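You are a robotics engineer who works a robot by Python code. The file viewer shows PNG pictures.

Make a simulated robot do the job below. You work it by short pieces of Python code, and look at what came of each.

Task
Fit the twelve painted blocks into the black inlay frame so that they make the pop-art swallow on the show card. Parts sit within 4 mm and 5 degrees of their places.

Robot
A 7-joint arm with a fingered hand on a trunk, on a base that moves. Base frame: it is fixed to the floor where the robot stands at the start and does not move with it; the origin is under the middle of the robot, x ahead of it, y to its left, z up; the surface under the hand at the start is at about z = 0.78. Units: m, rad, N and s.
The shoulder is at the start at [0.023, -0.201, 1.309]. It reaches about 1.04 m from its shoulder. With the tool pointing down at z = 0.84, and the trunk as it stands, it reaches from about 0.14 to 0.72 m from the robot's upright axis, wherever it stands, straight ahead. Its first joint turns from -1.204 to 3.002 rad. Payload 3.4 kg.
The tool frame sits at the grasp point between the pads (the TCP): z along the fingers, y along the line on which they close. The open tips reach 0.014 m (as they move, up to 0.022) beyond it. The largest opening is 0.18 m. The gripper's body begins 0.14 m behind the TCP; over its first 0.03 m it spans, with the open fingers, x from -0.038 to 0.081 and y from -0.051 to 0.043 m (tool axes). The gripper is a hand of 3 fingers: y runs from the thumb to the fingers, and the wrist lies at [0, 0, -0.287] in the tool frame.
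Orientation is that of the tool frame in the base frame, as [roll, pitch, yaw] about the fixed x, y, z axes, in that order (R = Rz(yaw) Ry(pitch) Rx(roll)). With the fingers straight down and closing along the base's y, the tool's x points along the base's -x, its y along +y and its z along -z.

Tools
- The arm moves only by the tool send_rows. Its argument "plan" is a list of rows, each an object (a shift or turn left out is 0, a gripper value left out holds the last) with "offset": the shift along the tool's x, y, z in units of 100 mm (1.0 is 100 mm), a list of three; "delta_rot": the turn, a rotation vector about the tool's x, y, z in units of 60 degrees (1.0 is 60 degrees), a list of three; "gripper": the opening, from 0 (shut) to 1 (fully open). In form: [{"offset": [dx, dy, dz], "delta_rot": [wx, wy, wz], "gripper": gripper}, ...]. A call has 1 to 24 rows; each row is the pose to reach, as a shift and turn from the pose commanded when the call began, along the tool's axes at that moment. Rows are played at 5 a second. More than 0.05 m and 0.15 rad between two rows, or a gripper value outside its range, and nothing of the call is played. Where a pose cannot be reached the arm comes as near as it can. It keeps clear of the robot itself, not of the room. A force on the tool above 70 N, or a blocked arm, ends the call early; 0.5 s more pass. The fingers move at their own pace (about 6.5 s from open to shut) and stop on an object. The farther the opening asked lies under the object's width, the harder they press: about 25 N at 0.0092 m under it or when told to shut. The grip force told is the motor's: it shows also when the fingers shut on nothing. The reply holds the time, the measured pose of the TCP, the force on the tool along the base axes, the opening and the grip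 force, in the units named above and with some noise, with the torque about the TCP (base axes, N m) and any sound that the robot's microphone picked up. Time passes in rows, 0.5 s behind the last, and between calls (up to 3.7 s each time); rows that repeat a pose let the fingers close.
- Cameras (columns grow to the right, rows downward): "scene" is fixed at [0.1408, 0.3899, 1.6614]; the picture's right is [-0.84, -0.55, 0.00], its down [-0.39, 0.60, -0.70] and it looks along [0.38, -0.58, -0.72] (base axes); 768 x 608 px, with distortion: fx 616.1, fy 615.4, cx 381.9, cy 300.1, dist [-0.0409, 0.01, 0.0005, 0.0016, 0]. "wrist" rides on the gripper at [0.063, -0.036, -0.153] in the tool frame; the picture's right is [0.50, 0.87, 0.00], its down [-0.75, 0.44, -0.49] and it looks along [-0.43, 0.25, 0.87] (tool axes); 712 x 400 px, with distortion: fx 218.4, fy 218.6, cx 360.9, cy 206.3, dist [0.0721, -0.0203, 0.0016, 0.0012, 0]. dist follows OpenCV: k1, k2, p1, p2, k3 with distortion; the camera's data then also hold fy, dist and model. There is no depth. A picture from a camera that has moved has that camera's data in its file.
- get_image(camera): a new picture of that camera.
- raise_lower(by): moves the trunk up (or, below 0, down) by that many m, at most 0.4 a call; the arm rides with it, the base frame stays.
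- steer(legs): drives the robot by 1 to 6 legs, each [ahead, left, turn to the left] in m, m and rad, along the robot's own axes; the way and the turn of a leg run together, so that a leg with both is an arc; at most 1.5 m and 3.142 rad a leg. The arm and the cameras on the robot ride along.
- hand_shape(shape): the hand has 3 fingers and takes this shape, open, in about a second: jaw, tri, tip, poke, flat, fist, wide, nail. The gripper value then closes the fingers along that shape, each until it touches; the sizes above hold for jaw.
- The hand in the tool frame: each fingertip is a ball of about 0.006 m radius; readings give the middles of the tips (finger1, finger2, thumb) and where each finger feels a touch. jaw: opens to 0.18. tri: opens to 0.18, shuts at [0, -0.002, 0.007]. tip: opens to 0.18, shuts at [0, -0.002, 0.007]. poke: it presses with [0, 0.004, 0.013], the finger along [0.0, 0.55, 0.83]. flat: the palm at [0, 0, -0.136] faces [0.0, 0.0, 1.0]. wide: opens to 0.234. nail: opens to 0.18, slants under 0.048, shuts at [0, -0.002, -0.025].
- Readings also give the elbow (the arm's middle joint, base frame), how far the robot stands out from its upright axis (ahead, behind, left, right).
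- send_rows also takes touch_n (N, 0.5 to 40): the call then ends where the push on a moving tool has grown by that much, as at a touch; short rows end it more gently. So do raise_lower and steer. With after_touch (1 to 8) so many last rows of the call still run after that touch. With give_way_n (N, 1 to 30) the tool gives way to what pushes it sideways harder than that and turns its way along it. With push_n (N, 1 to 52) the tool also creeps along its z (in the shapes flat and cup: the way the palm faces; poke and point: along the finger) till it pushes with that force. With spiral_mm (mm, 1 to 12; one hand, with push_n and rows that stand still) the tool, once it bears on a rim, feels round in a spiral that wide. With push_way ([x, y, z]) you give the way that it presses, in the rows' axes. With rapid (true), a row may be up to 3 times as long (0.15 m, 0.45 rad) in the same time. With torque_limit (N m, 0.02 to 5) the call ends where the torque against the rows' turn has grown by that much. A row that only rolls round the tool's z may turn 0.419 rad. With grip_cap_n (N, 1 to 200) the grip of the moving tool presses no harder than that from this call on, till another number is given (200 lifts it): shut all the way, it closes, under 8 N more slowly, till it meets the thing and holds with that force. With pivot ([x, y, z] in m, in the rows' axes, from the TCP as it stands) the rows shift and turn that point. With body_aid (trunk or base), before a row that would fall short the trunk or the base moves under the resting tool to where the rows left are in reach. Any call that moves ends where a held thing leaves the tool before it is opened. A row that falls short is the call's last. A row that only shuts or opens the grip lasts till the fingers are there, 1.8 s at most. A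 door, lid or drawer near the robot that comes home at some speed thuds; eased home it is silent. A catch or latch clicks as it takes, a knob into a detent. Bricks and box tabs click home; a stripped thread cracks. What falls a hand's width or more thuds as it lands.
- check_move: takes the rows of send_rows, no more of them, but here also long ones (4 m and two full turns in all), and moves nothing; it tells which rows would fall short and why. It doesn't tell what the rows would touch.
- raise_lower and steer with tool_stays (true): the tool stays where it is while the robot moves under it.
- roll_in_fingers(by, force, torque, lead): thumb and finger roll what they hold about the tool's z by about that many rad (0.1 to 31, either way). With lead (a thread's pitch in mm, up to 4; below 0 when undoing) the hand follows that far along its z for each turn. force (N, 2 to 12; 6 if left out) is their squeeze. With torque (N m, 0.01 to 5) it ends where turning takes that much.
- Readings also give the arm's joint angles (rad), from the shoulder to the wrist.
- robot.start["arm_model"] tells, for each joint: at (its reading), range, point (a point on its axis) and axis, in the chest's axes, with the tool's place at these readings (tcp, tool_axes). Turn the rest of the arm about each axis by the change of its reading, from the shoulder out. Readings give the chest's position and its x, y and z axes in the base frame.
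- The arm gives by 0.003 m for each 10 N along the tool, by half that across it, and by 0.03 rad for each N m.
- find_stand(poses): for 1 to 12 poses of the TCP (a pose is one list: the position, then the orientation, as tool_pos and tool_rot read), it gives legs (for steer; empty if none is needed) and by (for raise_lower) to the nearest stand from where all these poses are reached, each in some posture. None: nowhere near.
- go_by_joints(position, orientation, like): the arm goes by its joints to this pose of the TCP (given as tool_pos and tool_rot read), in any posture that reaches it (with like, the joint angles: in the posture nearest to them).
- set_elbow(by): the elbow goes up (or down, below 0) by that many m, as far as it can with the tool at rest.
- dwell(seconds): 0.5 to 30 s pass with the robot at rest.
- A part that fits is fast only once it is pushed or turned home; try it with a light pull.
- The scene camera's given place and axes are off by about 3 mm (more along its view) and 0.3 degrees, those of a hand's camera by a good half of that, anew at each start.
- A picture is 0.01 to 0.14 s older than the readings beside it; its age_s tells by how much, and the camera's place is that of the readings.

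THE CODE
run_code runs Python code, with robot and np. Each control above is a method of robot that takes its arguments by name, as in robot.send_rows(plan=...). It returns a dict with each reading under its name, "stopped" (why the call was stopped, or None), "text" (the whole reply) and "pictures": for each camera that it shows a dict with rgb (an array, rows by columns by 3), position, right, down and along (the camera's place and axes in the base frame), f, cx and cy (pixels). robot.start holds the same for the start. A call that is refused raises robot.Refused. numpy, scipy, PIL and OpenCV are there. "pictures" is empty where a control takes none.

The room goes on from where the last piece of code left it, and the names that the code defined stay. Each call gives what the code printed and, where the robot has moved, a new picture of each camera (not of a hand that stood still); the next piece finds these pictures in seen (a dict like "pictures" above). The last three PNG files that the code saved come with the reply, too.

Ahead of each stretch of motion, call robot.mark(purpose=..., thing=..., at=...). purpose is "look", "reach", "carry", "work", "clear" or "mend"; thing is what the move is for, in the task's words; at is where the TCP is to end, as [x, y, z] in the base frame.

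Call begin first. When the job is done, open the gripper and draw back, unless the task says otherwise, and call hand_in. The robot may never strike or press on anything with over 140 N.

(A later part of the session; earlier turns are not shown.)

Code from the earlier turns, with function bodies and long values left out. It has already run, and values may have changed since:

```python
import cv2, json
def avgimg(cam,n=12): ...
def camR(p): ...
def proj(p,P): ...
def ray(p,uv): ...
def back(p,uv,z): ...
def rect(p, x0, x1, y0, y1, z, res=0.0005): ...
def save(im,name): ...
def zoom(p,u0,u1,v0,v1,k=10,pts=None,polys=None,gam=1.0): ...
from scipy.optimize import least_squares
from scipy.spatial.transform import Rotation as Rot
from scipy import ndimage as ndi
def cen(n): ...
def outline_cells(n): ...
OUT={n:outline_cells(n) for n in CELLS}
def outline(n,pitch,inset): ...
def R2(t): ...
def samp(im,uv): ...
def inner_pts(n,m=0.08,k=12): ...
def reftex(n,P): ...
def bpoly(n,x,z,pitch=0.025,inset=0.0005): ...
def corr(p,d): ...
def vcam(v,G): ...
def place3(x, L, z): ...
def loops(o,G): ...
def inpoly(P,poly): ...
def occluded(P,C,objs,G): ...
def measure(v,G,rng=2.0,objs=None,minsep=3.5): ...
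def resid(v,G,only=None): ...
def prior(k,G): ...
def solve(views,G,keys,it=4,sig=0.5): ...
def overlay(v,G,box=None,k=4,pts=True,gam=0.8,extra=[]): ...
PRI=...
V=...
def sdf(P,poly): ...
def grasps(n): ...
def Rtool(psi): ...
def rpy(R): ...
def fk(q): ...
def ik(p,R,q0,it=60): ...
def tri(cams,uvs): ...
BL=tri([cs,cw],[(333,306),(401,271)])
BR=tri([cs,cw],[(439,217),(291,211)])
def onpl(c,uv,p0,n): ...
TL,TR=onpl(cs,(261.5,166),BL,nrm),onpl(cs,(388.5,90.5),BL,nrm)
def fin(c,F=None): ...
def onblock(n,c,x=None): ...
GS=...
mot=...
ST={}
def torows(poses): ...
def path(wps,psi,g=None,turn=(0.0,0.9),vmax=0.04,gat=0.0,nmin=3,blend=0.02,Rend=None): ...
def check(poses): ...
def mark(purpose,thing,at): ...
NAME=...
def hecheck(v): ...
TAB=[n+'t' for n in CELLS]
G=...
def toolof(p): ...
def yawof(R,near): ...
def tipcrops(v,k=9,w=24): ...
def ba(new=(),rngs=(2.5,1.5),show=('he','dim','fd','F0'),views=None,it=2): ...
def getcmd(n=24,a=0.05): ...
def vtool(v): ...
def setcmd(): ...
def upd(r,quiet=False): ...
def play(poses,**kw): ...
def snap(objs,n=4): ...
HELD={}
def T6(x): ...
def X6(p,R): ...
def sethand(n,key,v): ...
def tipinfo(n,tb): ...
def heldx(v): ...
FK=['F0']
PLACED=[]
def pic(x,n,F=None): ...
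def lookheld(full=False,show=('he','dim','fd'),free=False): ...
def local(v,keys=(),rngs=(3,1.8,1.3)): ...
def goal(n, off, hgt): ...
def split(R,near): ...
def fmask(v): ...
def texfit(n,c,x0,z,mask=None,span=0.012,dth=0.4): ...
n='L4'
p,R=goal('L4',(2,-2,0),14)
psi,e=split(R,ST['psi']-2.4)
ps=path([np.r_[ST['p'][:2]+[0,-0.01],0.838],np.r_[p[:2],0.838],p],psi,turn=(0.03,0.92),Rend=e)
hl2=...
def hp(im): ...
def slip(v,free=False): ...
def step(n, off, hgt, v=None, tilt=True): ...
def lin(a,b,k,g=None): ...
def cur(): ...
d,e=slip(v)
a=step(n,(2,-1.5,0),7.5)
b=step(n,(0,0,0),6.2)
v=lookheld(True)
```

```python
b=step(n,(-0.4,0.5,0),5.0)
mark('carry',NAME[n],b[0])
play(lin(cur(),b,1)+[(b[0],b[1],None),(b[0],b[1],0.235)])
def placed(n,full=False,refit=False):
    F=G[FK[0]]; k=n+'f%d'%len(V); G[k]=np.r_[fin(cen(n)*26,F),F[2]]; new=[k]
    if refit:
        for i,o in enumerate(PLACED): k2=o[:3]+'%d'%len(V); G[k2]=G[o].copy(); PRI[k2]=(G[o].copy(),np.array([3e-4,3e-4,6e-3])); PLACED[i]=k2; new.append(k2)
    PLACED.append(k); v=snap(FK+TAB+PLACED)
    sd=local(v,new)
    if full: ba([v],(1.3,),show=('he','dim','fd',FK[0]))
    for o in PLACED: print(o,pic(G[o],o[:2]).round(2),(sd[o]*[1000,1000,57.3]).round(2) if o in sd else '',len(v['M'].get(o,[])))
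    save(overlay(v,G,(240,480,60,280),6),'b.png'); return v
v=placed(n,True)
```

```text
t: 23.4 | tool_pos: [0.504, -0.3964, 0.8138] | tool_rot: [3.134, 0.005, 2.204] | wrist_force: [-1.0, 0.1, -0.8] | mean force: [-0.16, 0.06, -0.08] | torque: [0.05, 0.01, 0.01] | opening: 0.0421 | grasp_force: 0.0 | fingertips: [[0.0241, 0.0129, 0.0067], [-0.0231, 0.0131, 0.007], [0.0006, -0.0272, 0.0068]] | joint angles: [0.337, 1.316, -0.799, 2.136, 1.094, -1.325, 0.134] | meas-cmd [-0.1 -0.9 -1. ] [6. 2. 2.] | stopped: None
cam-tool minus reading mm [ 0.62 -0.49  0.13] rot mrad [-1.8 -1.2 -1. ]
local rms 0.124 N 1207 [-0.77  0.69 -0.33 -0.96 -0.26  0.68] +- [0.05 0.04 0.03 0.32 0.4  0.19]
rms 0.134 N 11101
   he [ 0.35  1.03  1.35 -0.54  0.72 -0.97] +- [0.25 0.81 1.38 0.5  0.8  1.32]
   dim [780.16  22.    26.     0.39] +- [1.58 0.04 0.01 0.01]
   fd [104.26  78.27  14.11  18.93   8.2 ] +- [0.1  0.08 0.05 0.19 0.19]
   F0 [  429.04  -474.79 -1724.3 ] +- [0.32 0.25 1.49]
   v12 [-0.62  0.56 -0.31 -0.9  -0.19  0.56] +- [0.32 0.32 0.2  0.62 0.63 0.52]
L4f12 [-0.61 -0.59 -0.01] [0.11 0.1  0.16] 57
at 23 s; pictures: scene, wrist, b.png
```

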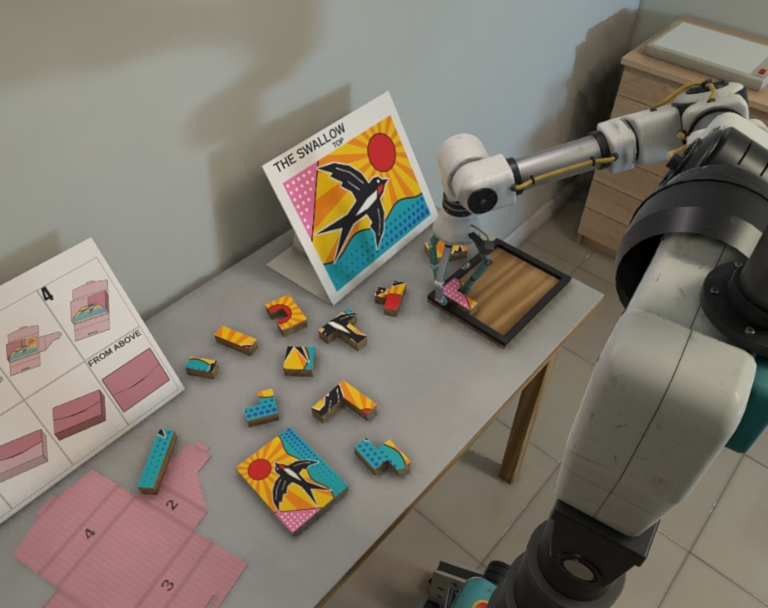

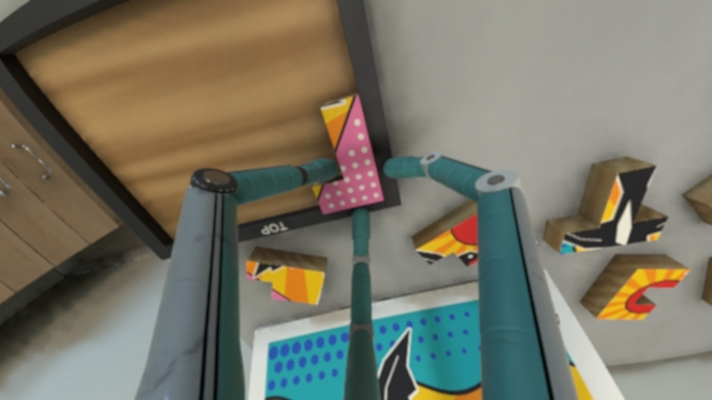

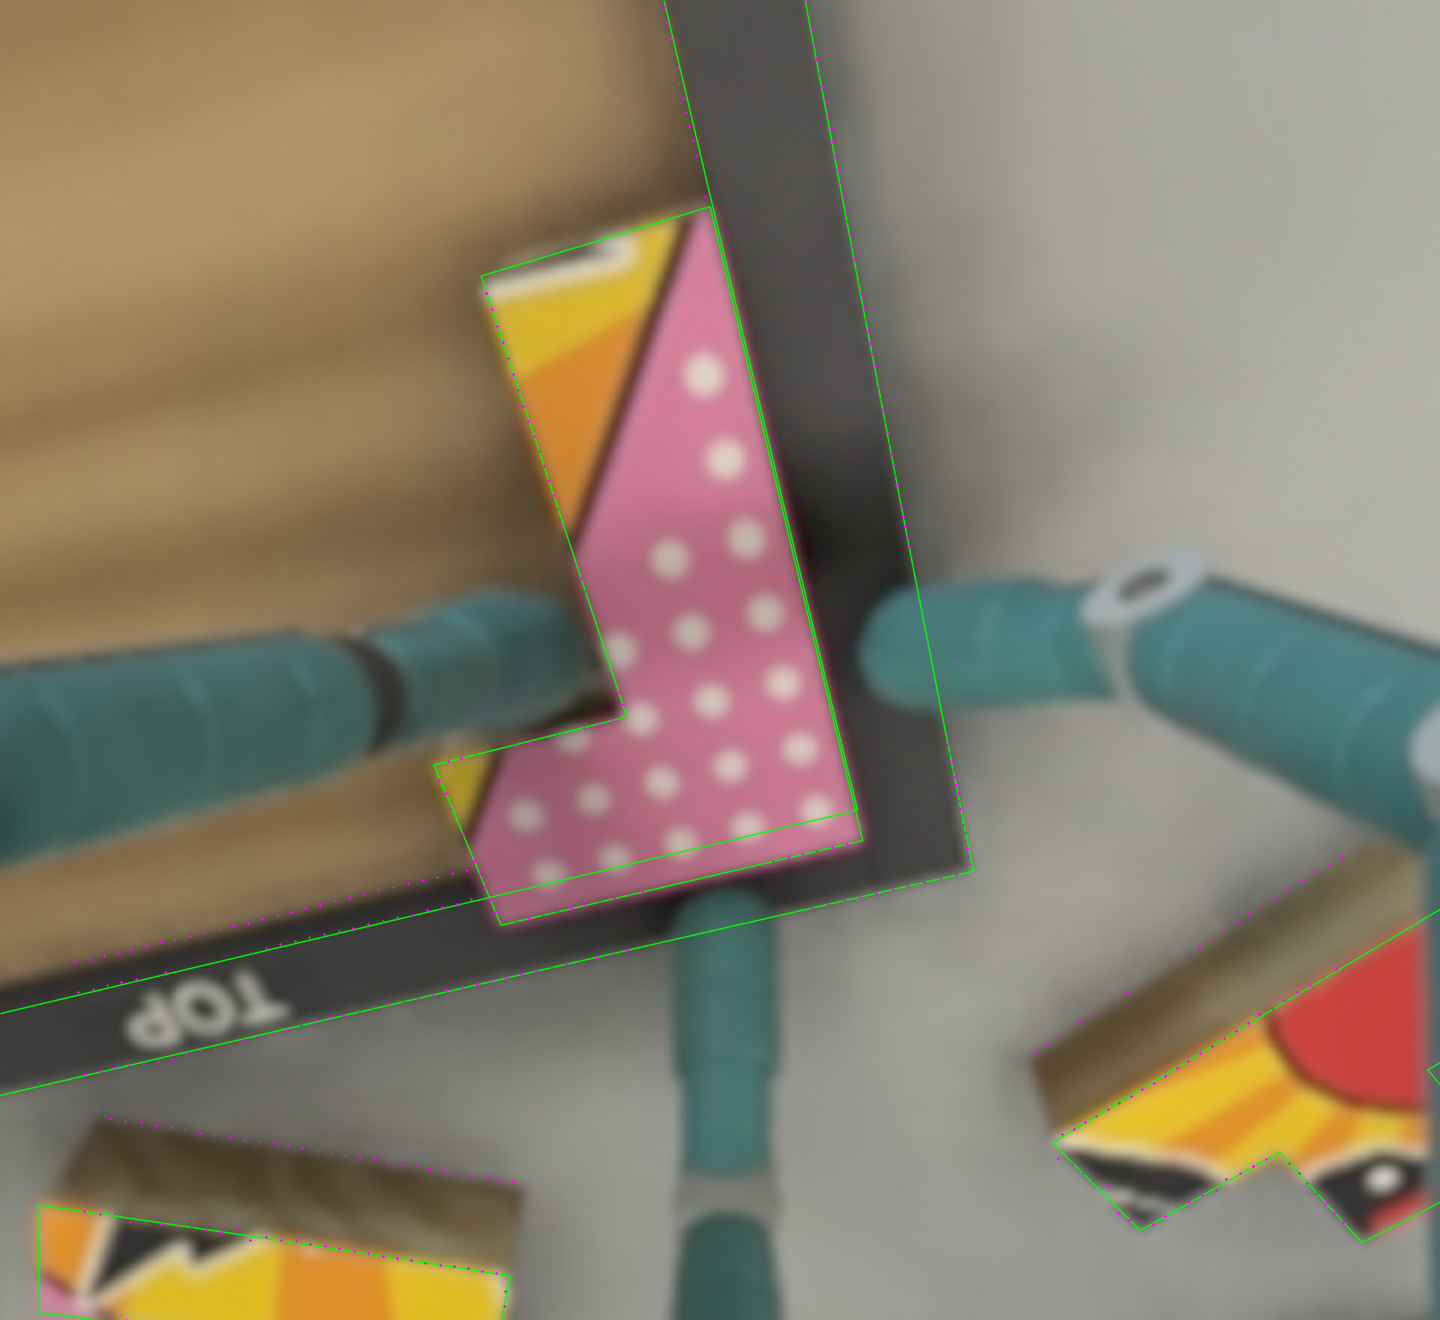

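```python
def toppts(k,L):
    x=G[k]; zt,h=G['dim'][:2]
    return place3(x,L,0) if len(x)==6 else place3(x,L,zt+h+(G['fd'][4] if k[2]=='f' else 0))
def recttop(v,k,res=0.2,m=4):
    n=k[:2]; o=OUT[n][0]*26; a=np.arange(o[:,0].min()-m,o[:,0].max()+m,res); b=np.arange(o[:,1].max()+m,o[:,1].min()-m,-res)
    A,Bb=np.meshgrid(a,b); uv=proj(vcam(v,G),toppts(k,np.c_[A.ravel(),Bb.ravel()]/1000)).reshape(A.shape+(2,)).astype(np.float32)
    im=cv2.remap(v['p']['rgb'].astype(np.float32),uv[...,0],uv[...,1],cv2.INTER_CUBIC); im2=np.ascontiguousarray((255*(np.clip(im,0,255)/215)**2.2).clip(0,255).astype(np.uint8))
    q=outline(n,26,0.4); cv2.polylines(im2,[np.int32(np.c_[q[:,0]-a[0],b[0]-q[:,1]]/res*16)],True,(0,255,0),1,cv2.LINE_AA,4); return im,im2
ims=[];ref=None
for i,k in[(7,'L4t3'),(3,'L4t'),(4,'L4t'),(8,'L4t4'),(12,'L4f12')]:
    im,im2=recttop(V[i],k); ims.append(im2); g=np.log(im[...,1]); g=ndi.gaussian_filter(g,6)-ndi.gaussian_filter(g,14)
    pk=np.argwhere((g==ndi.maximum_filter(g,25))&(g>0.05)); pk=pk[(pk[:,1]>30)&(pk[:,1]<55)&(pk[:,0]>25)&(pk[:,0]<350)]; print(i,(pk[:,0]*.2-4).round(1),(pk[:,1]*.2-4).round(1))
save(np.hstack(ims),'a.png')
```

```text
7 [ 6.2 15.6 24.8 34.2 43.6 53.  62.4] [5.2 5.2 5.  5.  5.  5.  5.2]
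3 [ 6.2 15.6 25.  34.4 43.6 53.  62.4] [5.2 5.2 5.2 5.2 5.  5.2 5.2]
4 [ 6.2 15.6 24.8 34.2 43.6 53.  62.4] [5.2 5.2 5.2 5.  5.  5.2 5.2]
8 [ 6.8 16.2 25.6 35.  44.4 53.8 63.2] [4.8 4.8 4.6 4.8 4.8 5.  5. ]
12 [ 6.  15.6 24.8 34.2 43.4 52.8 62.2] [5.  5.  4.8 4.8 4.8 5.  5. ]
at 23 s; pictures: a.png
```

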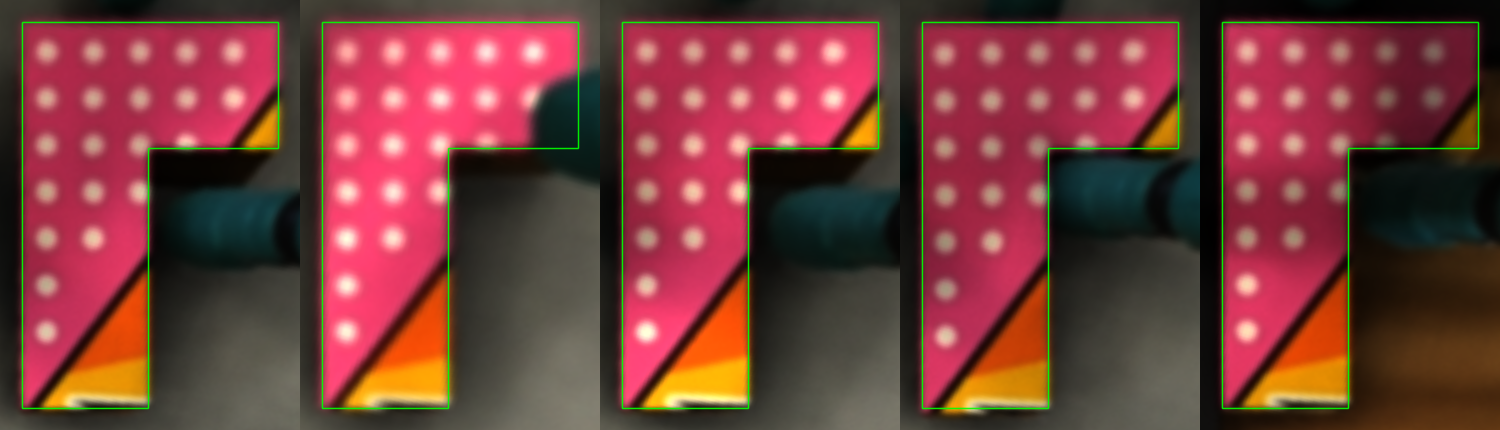

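```python
def intool(v,uv,x0):
    c=corr(v['p'],G['he']); P=onpl(c,uv,v['tcp']+v['R'][:,0]*x0,v['R'][:,0]); return v['R'].T@(P-v['tcp'])
def intoolf(v,uv,x0):
    c=corr(v['p'],G['he']); nn=v['R']@[.5,-.866,0]; P=onpl(c,uv,v['tcp']+nn*x0,nn); q=v['R'].T@(P-v['tcp']); return q@[.866,.5,0],q[2]
print(intool(V[3],(207,178),.009),intool(V[3],(298,168),.006),intool(V[8],(222,181),.009),intool(V[1],(166,171),.009))
print(intoolf(V[3],(505,178),.008),intoolf(V[3],(437,155),.007),intoolf(V[8],(487,182),.008),intoolf(V[8],(423,161),.007),intoolf(V[1],(550,171),.008),intoolf(V[1],(514,123),.007))
cw=vcam(V[12],G); print(back(cw,[(538,272)],0.781),BL)
save(np.hstack([zoom(V[12]['p'],500,712,150,400,4)]),'a.png')
```

```text
[ 0.009  -0.0668 -0.0788] [ 0.006  -0.045  -0.0299] [ 0.009  -0.0629 -0.0768] [ 0.009  -0.0757 -0.0841]
(np.float64(0.06579309278676423), np.float64(-0.07569878187133315)) (np.float64(0.05569048209766134), np.float64(-0.025628139823780722)) (np.float64(0.06068536074793795), np.float64(-0.07331638214159301)) (np.float64(0.04758551699795495), np.float64(-0.023898349228622107)) (np.float64(0.07578821403327696), np.float64(-0.08226134764346832)) (np.float64(0.09187821127548762), np.float64(-0.03457543536524115))
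[[ 0.6932 -0.2618  0.781 ]] [ 0.6838 -0.2578  0.7805]
at 23 s; pictures: a.png
```

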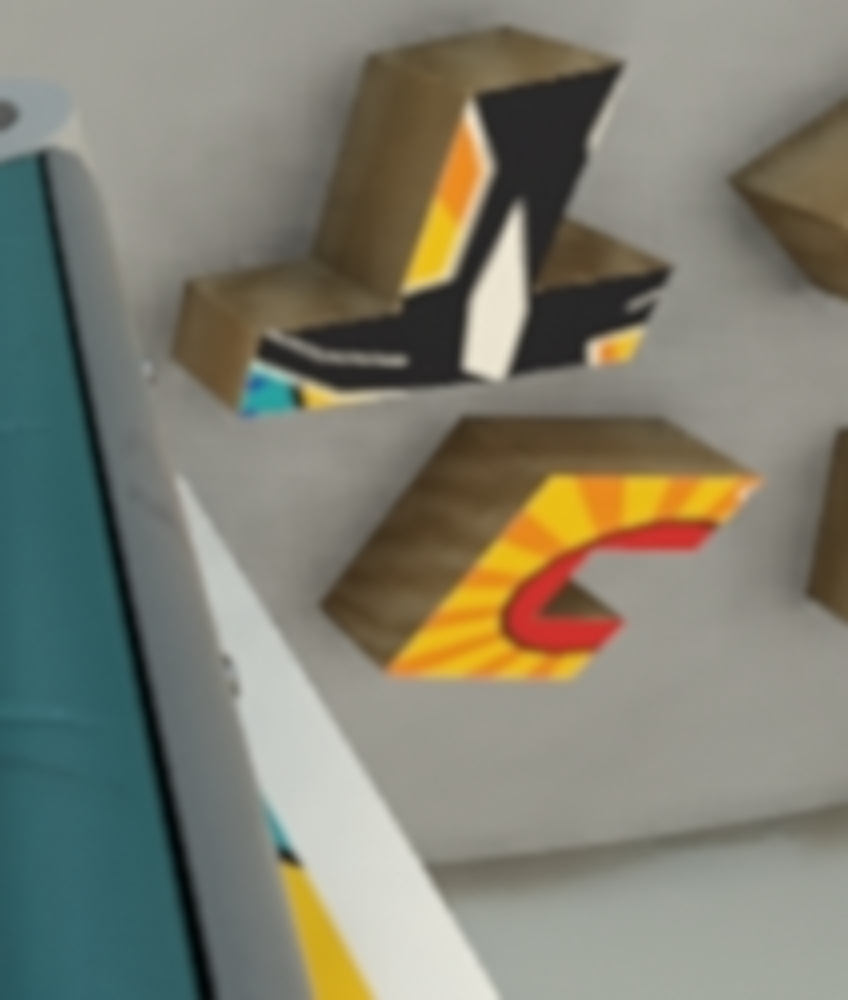

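```python
hl3=r'''
def handsph(r):
    S=[]; I=lambda a:np.interp(r,[.021,.031,.096],a)
    J=np.array([[r,.007,.006],[r+.006,0,.0082],[I([.048,.056,.092]),I([-.024,-.026,-.035]),.009],[I([.062,.067,.076]),I([-.075,-.077,-.083]),.012],[.038,-.14,.013]])
    for a in np.radians([30,150,270]):
        for p,q in zip(J[:-1],J[1:]):
            for t in np.linspace(0,1,6): u=p+(q-p)*t; S.append([u[0]*np.cos(a),u[0]*np.sin(a),u[1],u[2]])
    S+=[[0,0,-.16,.052],[0,0,-.21,.04],[0,0,-.287,.07],[.068,-.039,-.167,.026]]
    return np.array(S)
def dquad(P,o,a,b):
    u=np.clip((P-o)@a/(a@a),0,1); w=np.clip((P-o)@b/(b@b),0,1); return np.linalg.norm(P-o-u[:,None]*a-w[:,None]*b,axis=1)
def dprism(P,poly,top):
    d=sdf(P[:,:2],poly[:,:2])[0]; dz=P[:,2]-top; return np.where((d>0)&(dz>0),np.hypot(d,dz),np.maximum(d,dz))
BOX=back(vcam(V[0],G),[(236,469),(289,428),(348,487),(293,533)],0.80)
def clear(poses,r,held=False):
    S=handsph(r); out={}; seq=[]; last=cur()
    for q in poses: seq+=lin(last,q,3); last=q
    P=np.vstack([q[0]+S[:,:3]@q[1].T for q in seq]); rad=np.tile(S[:,3],len(seq))
    def run(P,rad,tag):
        out[tag+'card']=(dquad(P,BL,BR-BL,TL-BL)-rad).min(); out[tag+'board']=(dquad(P,np.array([.783,.045,.78]),np.array([.08,.5,0]),np.array([.136,-.02,.27]))-rad).min()
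        m=P[:,2]<0.85
        if not m.any(): return
        out[tag+'box']=(dprism(P[m],BOX,.803)-rad[m]).min()
        for o in TAB+PLACED: l=loops(o,G)[0]; out[tag+o]=(dprism(P[m],l,l[0,2])-rad[m]).min()
        l=loops(FK[0],G); d=np.maximum(sdf(P[m][:,:2],l[0][:,:2])[0],-sdf(P[m][:,:2],l[2][:,:2])[0]); dz=P[m][:,2]-l[0][0,2]
        out[tag+'rim']=(np.where((d>0)&(dz>0),np.hypot(d,dz),np.maximum(d,dz))-rad[m]).min()
    run(P,rad,'')
    if held:
        o=outline(HELD['n'],.026,.0004); L=np.vstack([a+np.linspace(0,1,9)[:,None]*(b-a) for a,b in zip(o,np.roll(o,-1,0))]); L=HELD['p']+np.c_[L,np.full(len(L),-.022)]@HELD['R'].T
        P=np.vstack([q[0]+L@q[1].T for q in seq]); run(P,np.zeros(len(P)),'held-')
    print('clearance mm',{k:round(float(d)*1000,1) for k,d in out.items() if d<(0.04 if k.endswith(('card','board')) else 0.012)}); return min(out.values())
def tkey(n): return [k for k in TAB if k[:2]==n][0]
def gval(r): return (2*r-0.012)/0.18
def planreach(n,near,depth=7.5,extra=6,via=(),zt=0.842):
    x=G[tkey(n)]; ph,c,r=GS[n]; psi=x[2]+np.radians(ph-30); T=2*np.pi/3; psi+=T*np.round((np.radians(near)-psi)/T)
    tgt=np.r_[onblock(n,c,x),G['dim'][0]+0.022+0.007-depth/1000+0.001]; rr=(r+extra)/1000
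    wps=[np.r_[ST['p'][:2],zt]]+[np.r_[w,zt] for w in via]+[np.r_[tgt[:2],zt],tgt]; L=np.linalg.norm(np.diff(np.array([ST['p']]+wps),axis=0),axis=1).sum()
    ps=path(wps,psi,g=gval(rr),turn=(0.02/L,1-0.035/L),gat=0.025/L); print('target',tgt,'psi',np.degrees(psi).round(1)); clear(ps,rr); check(ps); return ps
REF={}
def texpose(v,k,dof=3):
    n=k[:2]; v0,k0=REF[n]; L=inner_pts(n,0.10,22)*0.026; c=vcam(v,G)
    u0=proj(vcam(v0,G),toppts(k0,L)); u=proj(c,toppts(k,L)); ins=lambda u:(u[:,0]>3)&(u[:,0]<708)&(u[:,1]>3)&(u[:,1]<396); ok=ins(u0)&ins(u)
    i0=u0[ok].round().astype(int); i=u[ok].round().astype(int); ok[ok]=~v0['mask'][i0[:,1],i0[:,0]]&~v['mask'][i[:,1],i[:,0]]
    oc=[o for o in v.get('occ',[]) if o!=k]
    if oc and ok.any():
        for s_ in([.002,0,0],[-.002,0,0],[0,.002,0],[0,-.002,0]): ok&=~occluded(toppts(k,L)+s_,c['position'],oc,G)
    if ok.sum()<80: return None
    L=L[ok]; W=np.exp(-0.5*((L[:,None]-L[None])**2).sum(-1)/0.004**2); W/=W.sum(1)[:,None]
    f=lambda im,u:(samp(im,u)/255)**2.2+0.02
    A=f(v0['p']['rgb'],u0[ok]); A=A/(W@A)**.5/(W@A.mean(1))[:,None]**.5; A-=W@A; x0=G[k].copy(); sc=np.array([1e-3,1e-3,.02,1e-3,.02,.02])[:len(x0)]
    def res(d):
        G[k]=x0+d*sc; I=f(v['p']['rgb'],proj(c,toppts(k,L))); I=I/(W@I)**.5/(W@I.mean(1))[:,None]**.5; return np.r_[((I-W@I-A)/0.3).ravel(),d/1.0]
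    r=least_squares(res,np.full(len(x0),.2),jac=lambda d:np.array([(res(d+e)-res(d-e))/.2 for e in np.eye(len(x0))*.1]).T); G[k]=x0
    return x0+r.x*sc,np.sqrt(np.diag(np.linalg.inv(r.jac.T@r.jac)))*sc,np.std(r.fun)*30
def recent(k=10): return [V[0]]+[v for v in V[1:] if v['M']][-k:]
def doreach(n,ps,purpose='reach'):
    mark(purpose,NAME[n],ps[-1][0]); r=play(ps); v=snap(FK+TAB+PLACED); k=tkey(n); ba([v],show=('he','dim',k)); REF[n]=(v,k)
    tipinfo(n,sethand(n,k,v)); print('centre err mm',((vtool(v)[0][:2]-onblock(n,GS[n][1],G[k]))*1000).round(2),'tilt',(split(vtool(v)[1],0)[1]*1000).round(1))
    save(recttop(v,k,0.12)[1],'a.png'); return v
def grip(n,depth=7.5,cap=4,under=12,purpose='reach'):
    v=V[-1]; k=tkey(n); t,Rt=vtool(v); tgt=np.r_[onblock(n,GS[n][1],G[k]),G['dim'][0]+0.029-depth/1000]; p=ST['p']+tgt-t
    mark(purpose,NAME[n],p); g=gval(GS[n][2]/1000)-under/180
    play([(p,ST['R'],gval(GS[n][2]/1000+0.002)),(p,ST['R'],g)],grip_cap_n=cap)
    TAB.remove(k); k2=n+'t%d'%len(V); G[k2]=G[k].copy(); v=snap(FK+TAB+PLACED); v['occ']=[k2]; local(v)
    for _ in range(2): x,sd,e=texpose(v,k2); G[k2]=x
    print('moved by grip mm/mrad',((x-G[k])*1000).round(2),'+-',(sd*1000).round(2),'res %.1f'%e)
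    k6=n+'g%d'%len(V); G[k6]=np.r_[x,G['dim'][0]+G['dim'][1],0,0]; x6,sd,e=texpose(v,k6); print('  6dof',((x6-G[k6])*1000).round(2),'+-',(sd*1000).round(2),'res %.1f'%e)
    tipinfo(n,sethand(n,k2,v)); HELD['p0'],HELD['R0']=HELD['p'].copy(),HELD['R'].copy(); HELD['cam0']=G['he'].copy()
    save(overlay(v,G,(240,480,60,280),6,extra=[loops(k2,G)[0]],pts=False),'b.png')
def lookheld(free=False,keys=()):
    n=HELD['n']; HELD['p'],HELD['R']=HELD['p0'].copy(),HELD['R0'].copy()
    v=snap(FK+TAB+PLACED); k=n+'h%d'%v['id']; G[k]=heldx(v); v['occ']=[k]; local(v,keys)
    d,e=slip(v,free); print('slip mm/mrad',(d*1000).round(2),'res %.1f'%e,'free',(slip(v,True)[0]*1000).round(2))
    HELD['p']=HELD['p']+HELD['R']@d[:3]; HELD['R']=HELD['R']@Rot.from_rotvec(d[3:]).as_matrix()
    G[k]=heldx(v); x=G[k]; HELD['x']=x; HELD['k']=k
    print('held off place (a,b mm, deg)',pic(x,n).round(2),'bottom over floor %.1f'%((x[3]-G['dim'][1]-G['dim'][0]-G['fd'][4])*1000),'tilt',(x[4:]*1000).round(1),'vis-cmd',((vtool(v)[0]-ST['p'])*1000).round(2))
    save(overlay(v,G,(240,480,60,280),6,extra=[loops(k,G)[0]],pts=False),'b.png'); return v
def plancarry(n,off,hgt,via=(),zt=0.852,near=None):
    p,R=goal(n,off,hgt); psi,e=split(R,ST['psi'] if near is None else np.radians(near)); p=p+[0,0,0.0012]
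    wps=[np.r_[ST['p'][:2],zt]]+[np.r_[w,zt] for w in via]+[np.r_[p[:2],zt],p]; L=np.linalg.norm(np.diff(np.array([ST['p']]+wps),axis=0),axis=1).sum()
    ps=path(wps,psi,turn=(0.03/L,1-(zt-p[2])/L),Rend=e); print('to',p,np.degrees(psi).round(1)); clear(ps,np.hypot(*ST['fingertips'][0][:2]),True); check(ps); return ps
def docarry(n,ps):
    mark('carry',NAME[n],goal(n,(0,0,0),4)[0]); r=play(ps)
    if not r['stopped']: return lookheld()
'''
exec(hl3)
REF['L4']=(V[7],'L4t3'); V[8]['M'].pop('L4t4',None); V[5]['M'].pop('L4t2',None)
x,sd,e=texpose(V[12],'L4f12'); print(pic(x,'L4'),sd,e)
GS['U5']=(15,(88.1,15.9),22.2)
ps=planreach('U5',-10,extra=5.5,via=[(0.63,-0.2)])
```

```text
[-0.5715 -0.4846 -0.0229] [0.    0.    0.001] 2.6857965163180166
target [ 0.7144 -0.1817  0.8027] psi -9.3
clearance mm {'card': 16.4, 'U5t': 3.0, 'L4f12': 2.8, 'rim': 4.1}
16 rows; every row is in reach
fingertips at the last pose, as now bent (base frame): [[0.693, -0.165, 0.795], [0.739, -0.172, 0.795], [0.71, -0.208, 0.795]]
at 23 s; pictures: scene, wrist
```

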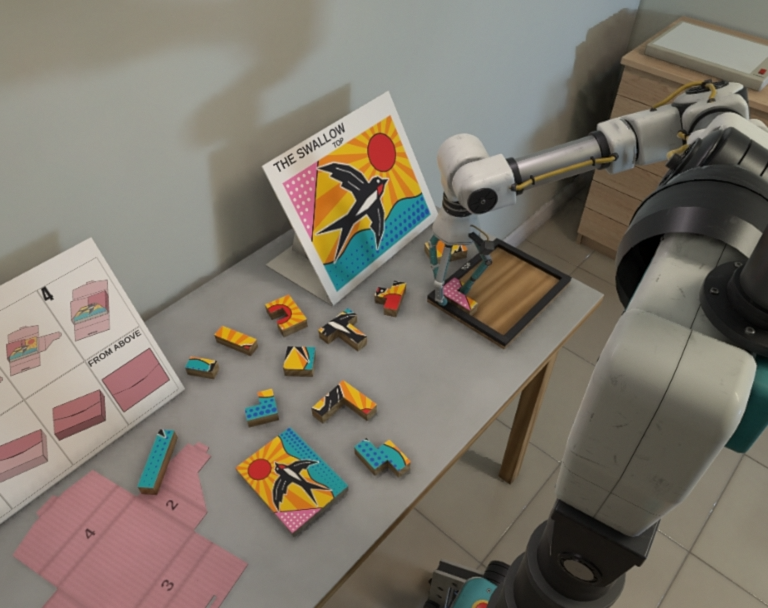

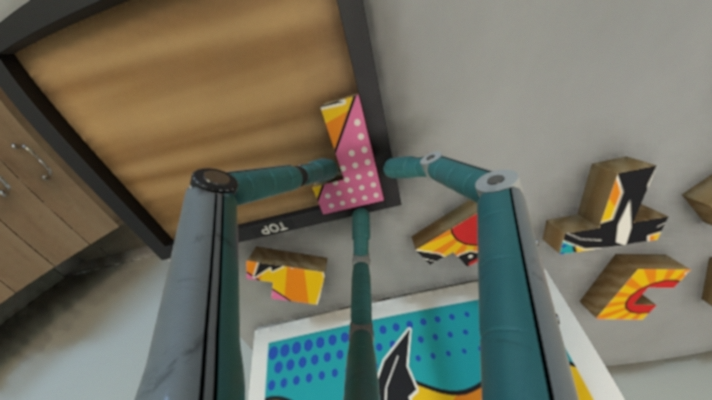

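```python
n='U5'
ps=planreach(n,-10,extra=5.5,via=[(0.64,-0.2)],zt=0.855)
v=doreach(n,ps)
```

```text
target [ 0.7144 -0.1817  0.8027] psi -9.3
clearance mm {'card': 16.4, 'U5t': 3.0, 'L4f12': 2.8, 'rim': 4.1}
16 rows; every row is in reach
fingertips at the last pose, as now bent (base frame): [[0.693, -0.165, 0.795], [0.739, -0.172, 0.795], [0.71, -0.208, 0.795]]
t: 27.1 | tool_pos: [0.7131, -0.1816, 0.8006] | tool_rot: [3.14, -0.002, 2.979] | wrist_force: [-0.5, 1.2, -0.1] | torque: [0.04, -0.02, -0.03] | opening: 0.0435 | grasp_force: 0.2 | fingertips: [[0.024, 0.0143, 0.0068], [-0.0242, 0.0138, 0.0071], [-0.0002, -0.0284, 0.0068]] | joint angles: [0.873, 0.555, -1.073, 1.518, 0.981, -1.604, -0.607] | meas-cmd [-1.3  0.1 -2.1] [2. 2. 0.] | stopped: None
cam-tool minus reading mm [ 1.39 -1.33  0.27] rot mrad [-1.2  0.5  0.4]
rms 0.135 N 11790
   he [ 0.28  0.94  1.36 -0.26  0.69 -0.92] +- [0.24 0.8  1.37 0.47 0.72 1.16]
   dim [780.08  22.01  26.     0.39] +- [1.58 0.04 0.01 0.01]
   U5t [  738.75  -184.31 -1995.09] +- [0.31 0.45 1.7 ]
   v13 [-0.96  0.47 -0.7   0.33 -0.92  1.15] +- [0.31 0.32 0.2  0.62 0.7  0.53]
tips in block (picture mm) [[81.7, -11.6, -8.7], [69.7, 35.0, -9.0], [116.7, 22.8, -8.7]] dist [12.   8.7 13.1]
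centre err mm [-1.08 -0.83] tilt [ 1.   1.3 -0. ]
at 27 s; pictures: scene, wrist, a.png
```

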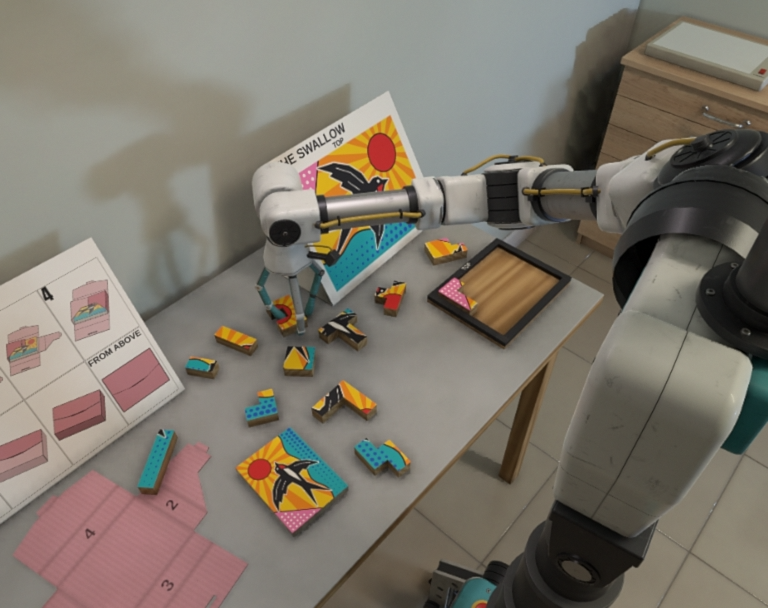

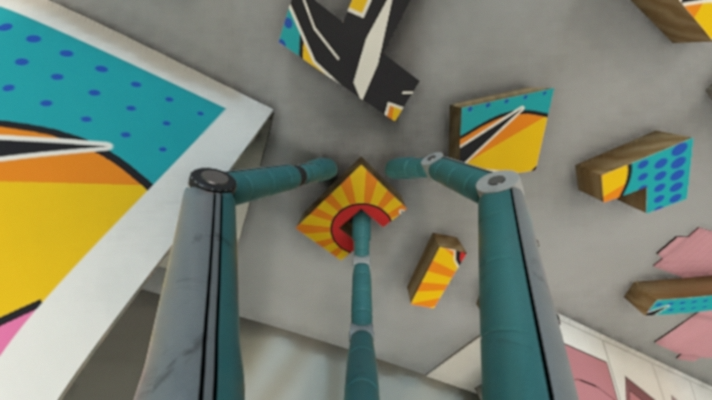

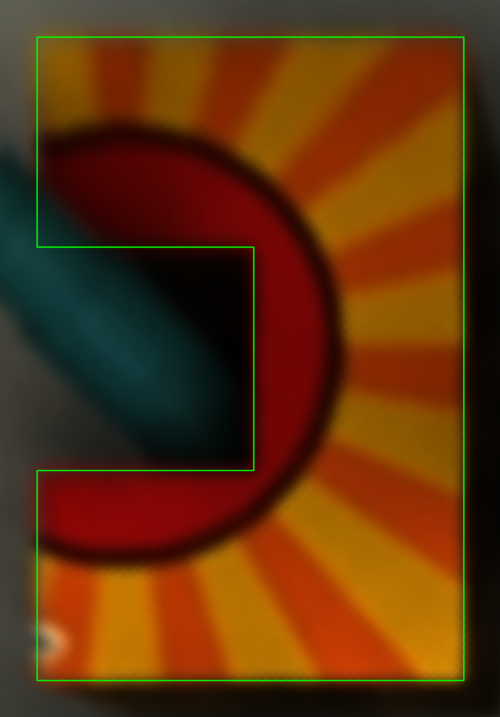

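```python
src=mot[mot.index('def path'):mot.index('def play')].replace("v=np.minimum(vmax,np.sqrt(2*0.006*(np.minimum(u,1-u)*L+0.0003)))","v=np.minimum(vmax,np.sqrt(2*0.006*(np.minimum(u*(0.5 if ST['grasp_force']>2 else 1),1-u)*L+0.0002)))")
exec(src)
grip(n)
ps=plancarry(n,(-2,-2,0),15,via=[(0.62,-0.21)],zt=0.842)
```

```text
t: 28.5 | tool_pos: [0.7148, -0.1803, 0.803] | tool_rot: [3.14, -0.002, 2.979] | wrist_force: [-0.7, 0.1, -0.7] | torque: [-0.02, 0.03, 0.0] | opening: 0.0313 | grasp_force: 4.1 | fingertips: [[0.0178, 0.0093, 0.0067], [-0.0184, 0.0109, 0.007], [-0.0004, -0.0205, 0.0057]] | touch: [[0.014, 0.008, 0.0073], [-0.015, 0.0092, 0.0068], [-0.0015, -0.0158, 0.006]] | joint angles: [0.876, 0.55, -1.073, 1.515, 0.981, -1.607, -0.606] | meas-cmd [-0.7  0.6 -1.1] [2. 2. 0.] | stopped: None
cam-tool minus reading mm [-0.49 -0.25 -0.6 ] rot mrad [-1.6  2.8 -2. ]
local rms 0.167 N 652 [ 0.61 -0.29 -0.43  0.56 -2.99  3.49] +- [0.03 0.05 0.1  0.43 0.51 0.25]
moved by grip mm/mrad [  0.41   1.21 -17.47] +- [0.06 0.05 2.23] res 1.8
  6dof [-0.09 -0.02 -0.42  0.17 -2.47  1.08] +- [0.19 0.08 3.17 0.35 7.54 5.47] res 1.8
tips in block (picture mm) [[84.9, -3.6, -6.8], [73.4, 30.8, -7.1], [108.5, 22.2, -5.8]] dist [4.  5.  4.9]
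to [ 0.4298 -0.5629  0.8264] 7.3
clearance mm {'card': 20.8, 'held-card': 21.5, 'held-L4f12': 9.8, 'held-rim': 6.1}
23 rows; every row is in reach
fingertips at the last pose, as now bent (base frame): [[0.411, -0.555, 0.819], [0.446, -0.55, 0.819], [0.433, -0.583, 0.82]]
at 29 s; pictures: scene, wrist, b.png
```

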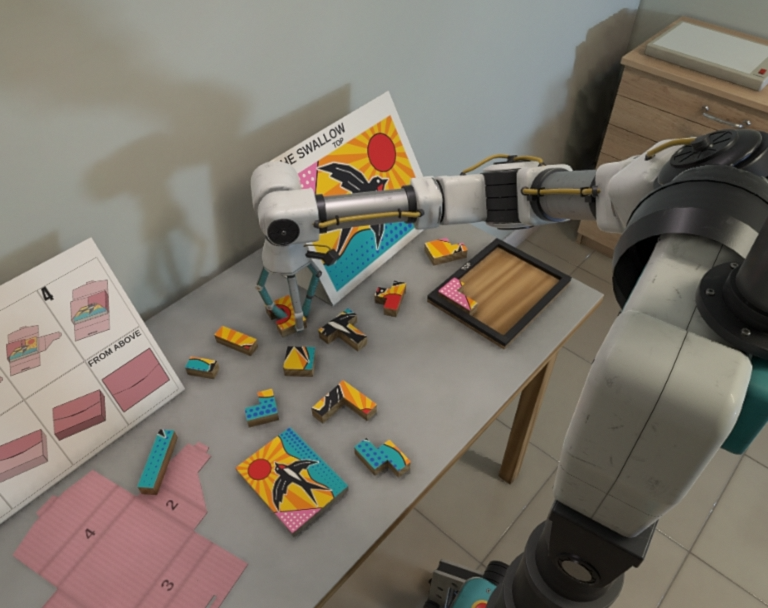

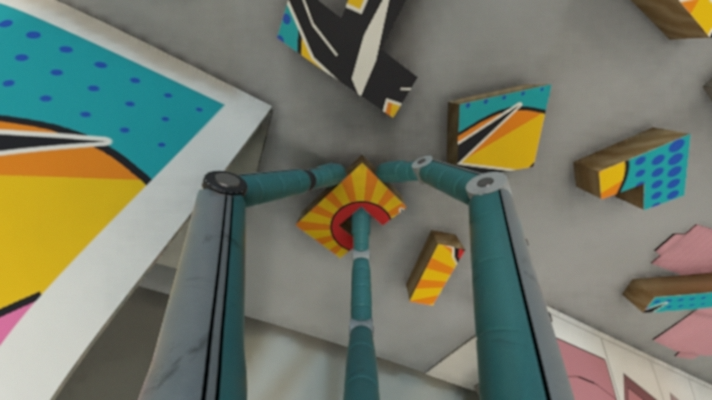

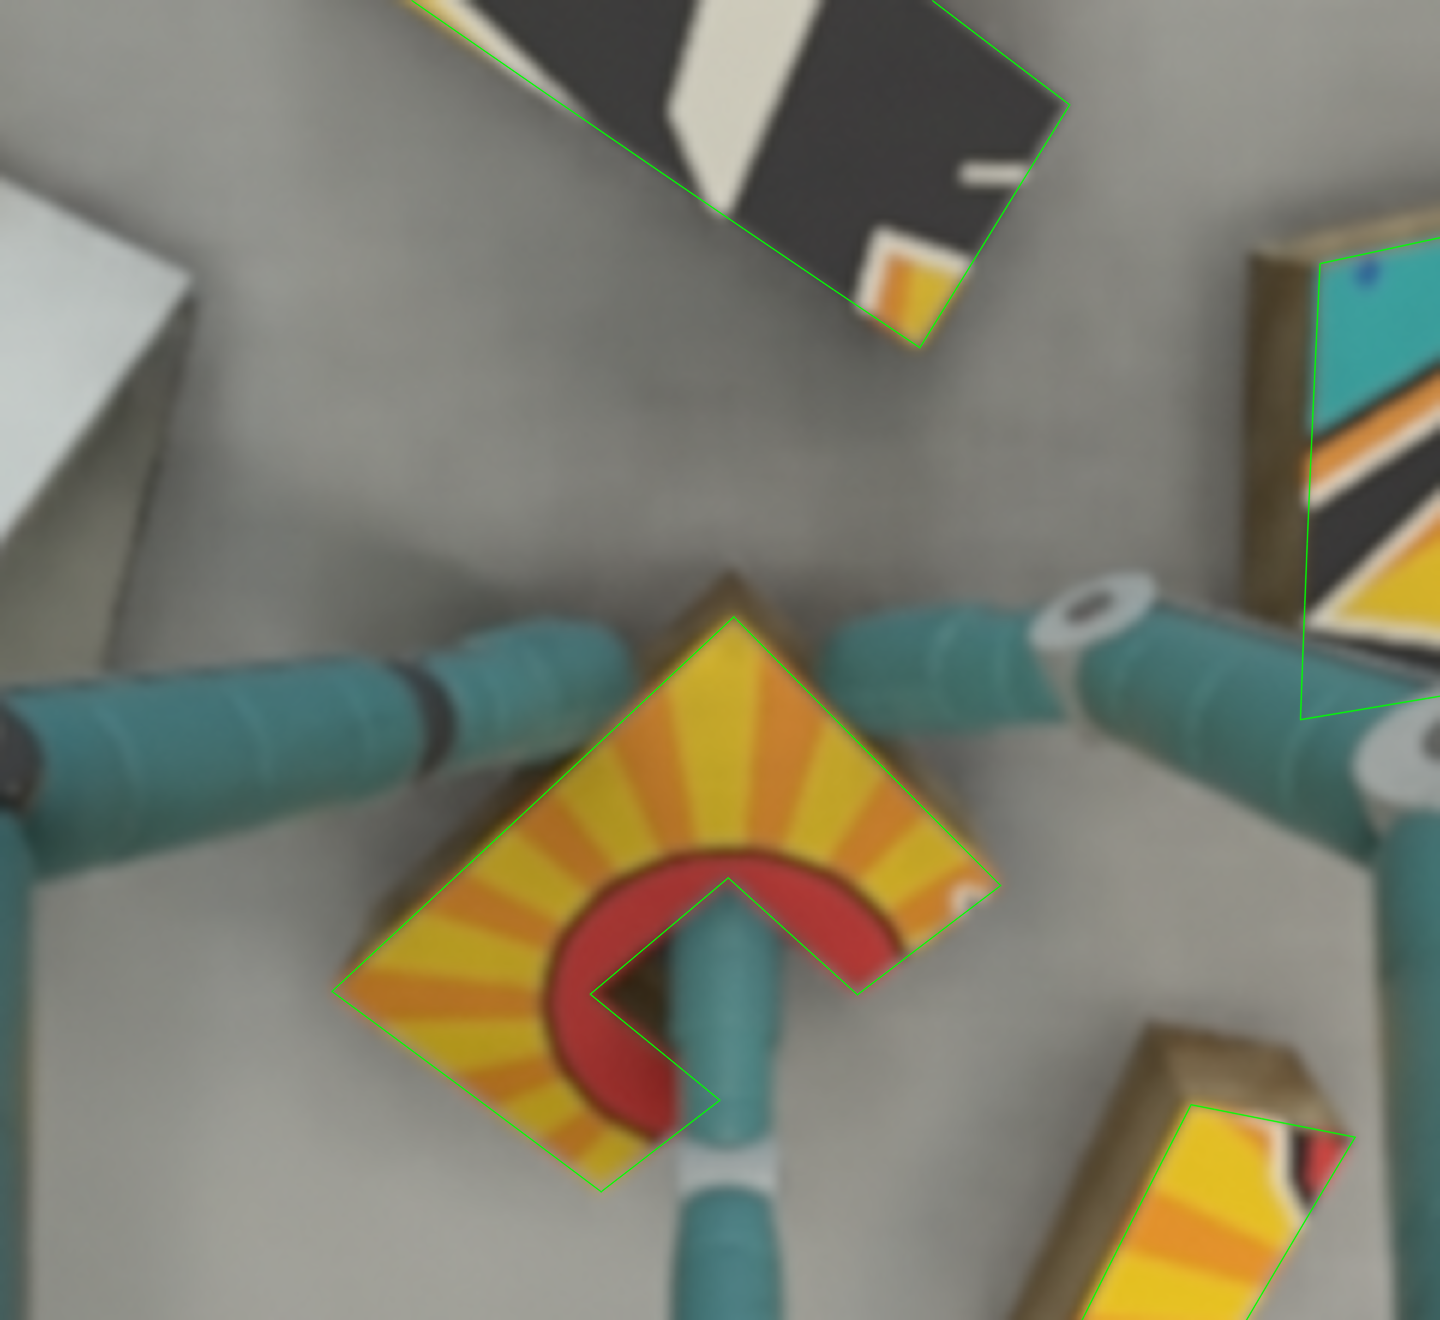

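```python
ps=plancarry(n,(-2,-2,0),15,via=[(0.62,-0.21)],zt=0.846)
v=docarry(n,ps)
```

```text
to [ 0.4298 -0.5629  0.8264] 7.3
clearance mm {'card': 20.8, 'held-card': 22.4, 'held-rim': 6.1}
23 rows; every row is in reach
fingertips at the last pose, as now bent (base frame): [[0.411, -0.555, 0.819], [0.446, -0.55, 0.819], [0.433, -0.583, 0.82]]
t: 33.5 | tool_pos: [0.4303, -0.5632, 0.8254] | tool_rot: [3.138, -0.006, -3.012] | wrist_force: [0.5, -0.5, -0.9] | torque: [0.01, 0.03, 0.01] | opening: 0.029 | grasp_force: 4.8 | fingertips: [[0.0178, 0.0093, 0.0067], [-0.0194, 0.011, 0.0069], [-0.0006, -0.0195, 0.0071]] | touch: [[0.0123, 0.0089, 0.0073], [-0.0149, 0.0096, 0.0069], [-0.0014, -0.0153, 0.0076]] | joint angles: [0.361, 1.705, -1.014, 2.002, 1.393, -0.925, -1.297] | meas-cmd [ 0.5 -0.3 -1. ] [2. 5. 3.] | stopped: None
cam-tool minus reading mm [-0.7  -0.38  0.08] rot mrad [-0.8  0.7 -0.2]
local rms 0.125 N 680 [ 0.27  0.18  0.07  0.15 -1.37 -1.21] +- [0.07 0.07 0.09 0.25 0.62 0.32]
slip mm/mrad [ -0.18  -0.    -0.29 -17.22   4.49  -8.41] res 2.2 free [ -0.21   0.1   -0.44 -26.78  20.73  -2.92]
held off place (a,b mm, deg) [-1.74 -1.82 -0.42] bottom over floor 15.0 tilt [ 8.9 20.4] vis-cmd [ 0.11 -0.49 -0.81]
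at 33 s; pictures: scene, wrist, b.png
```

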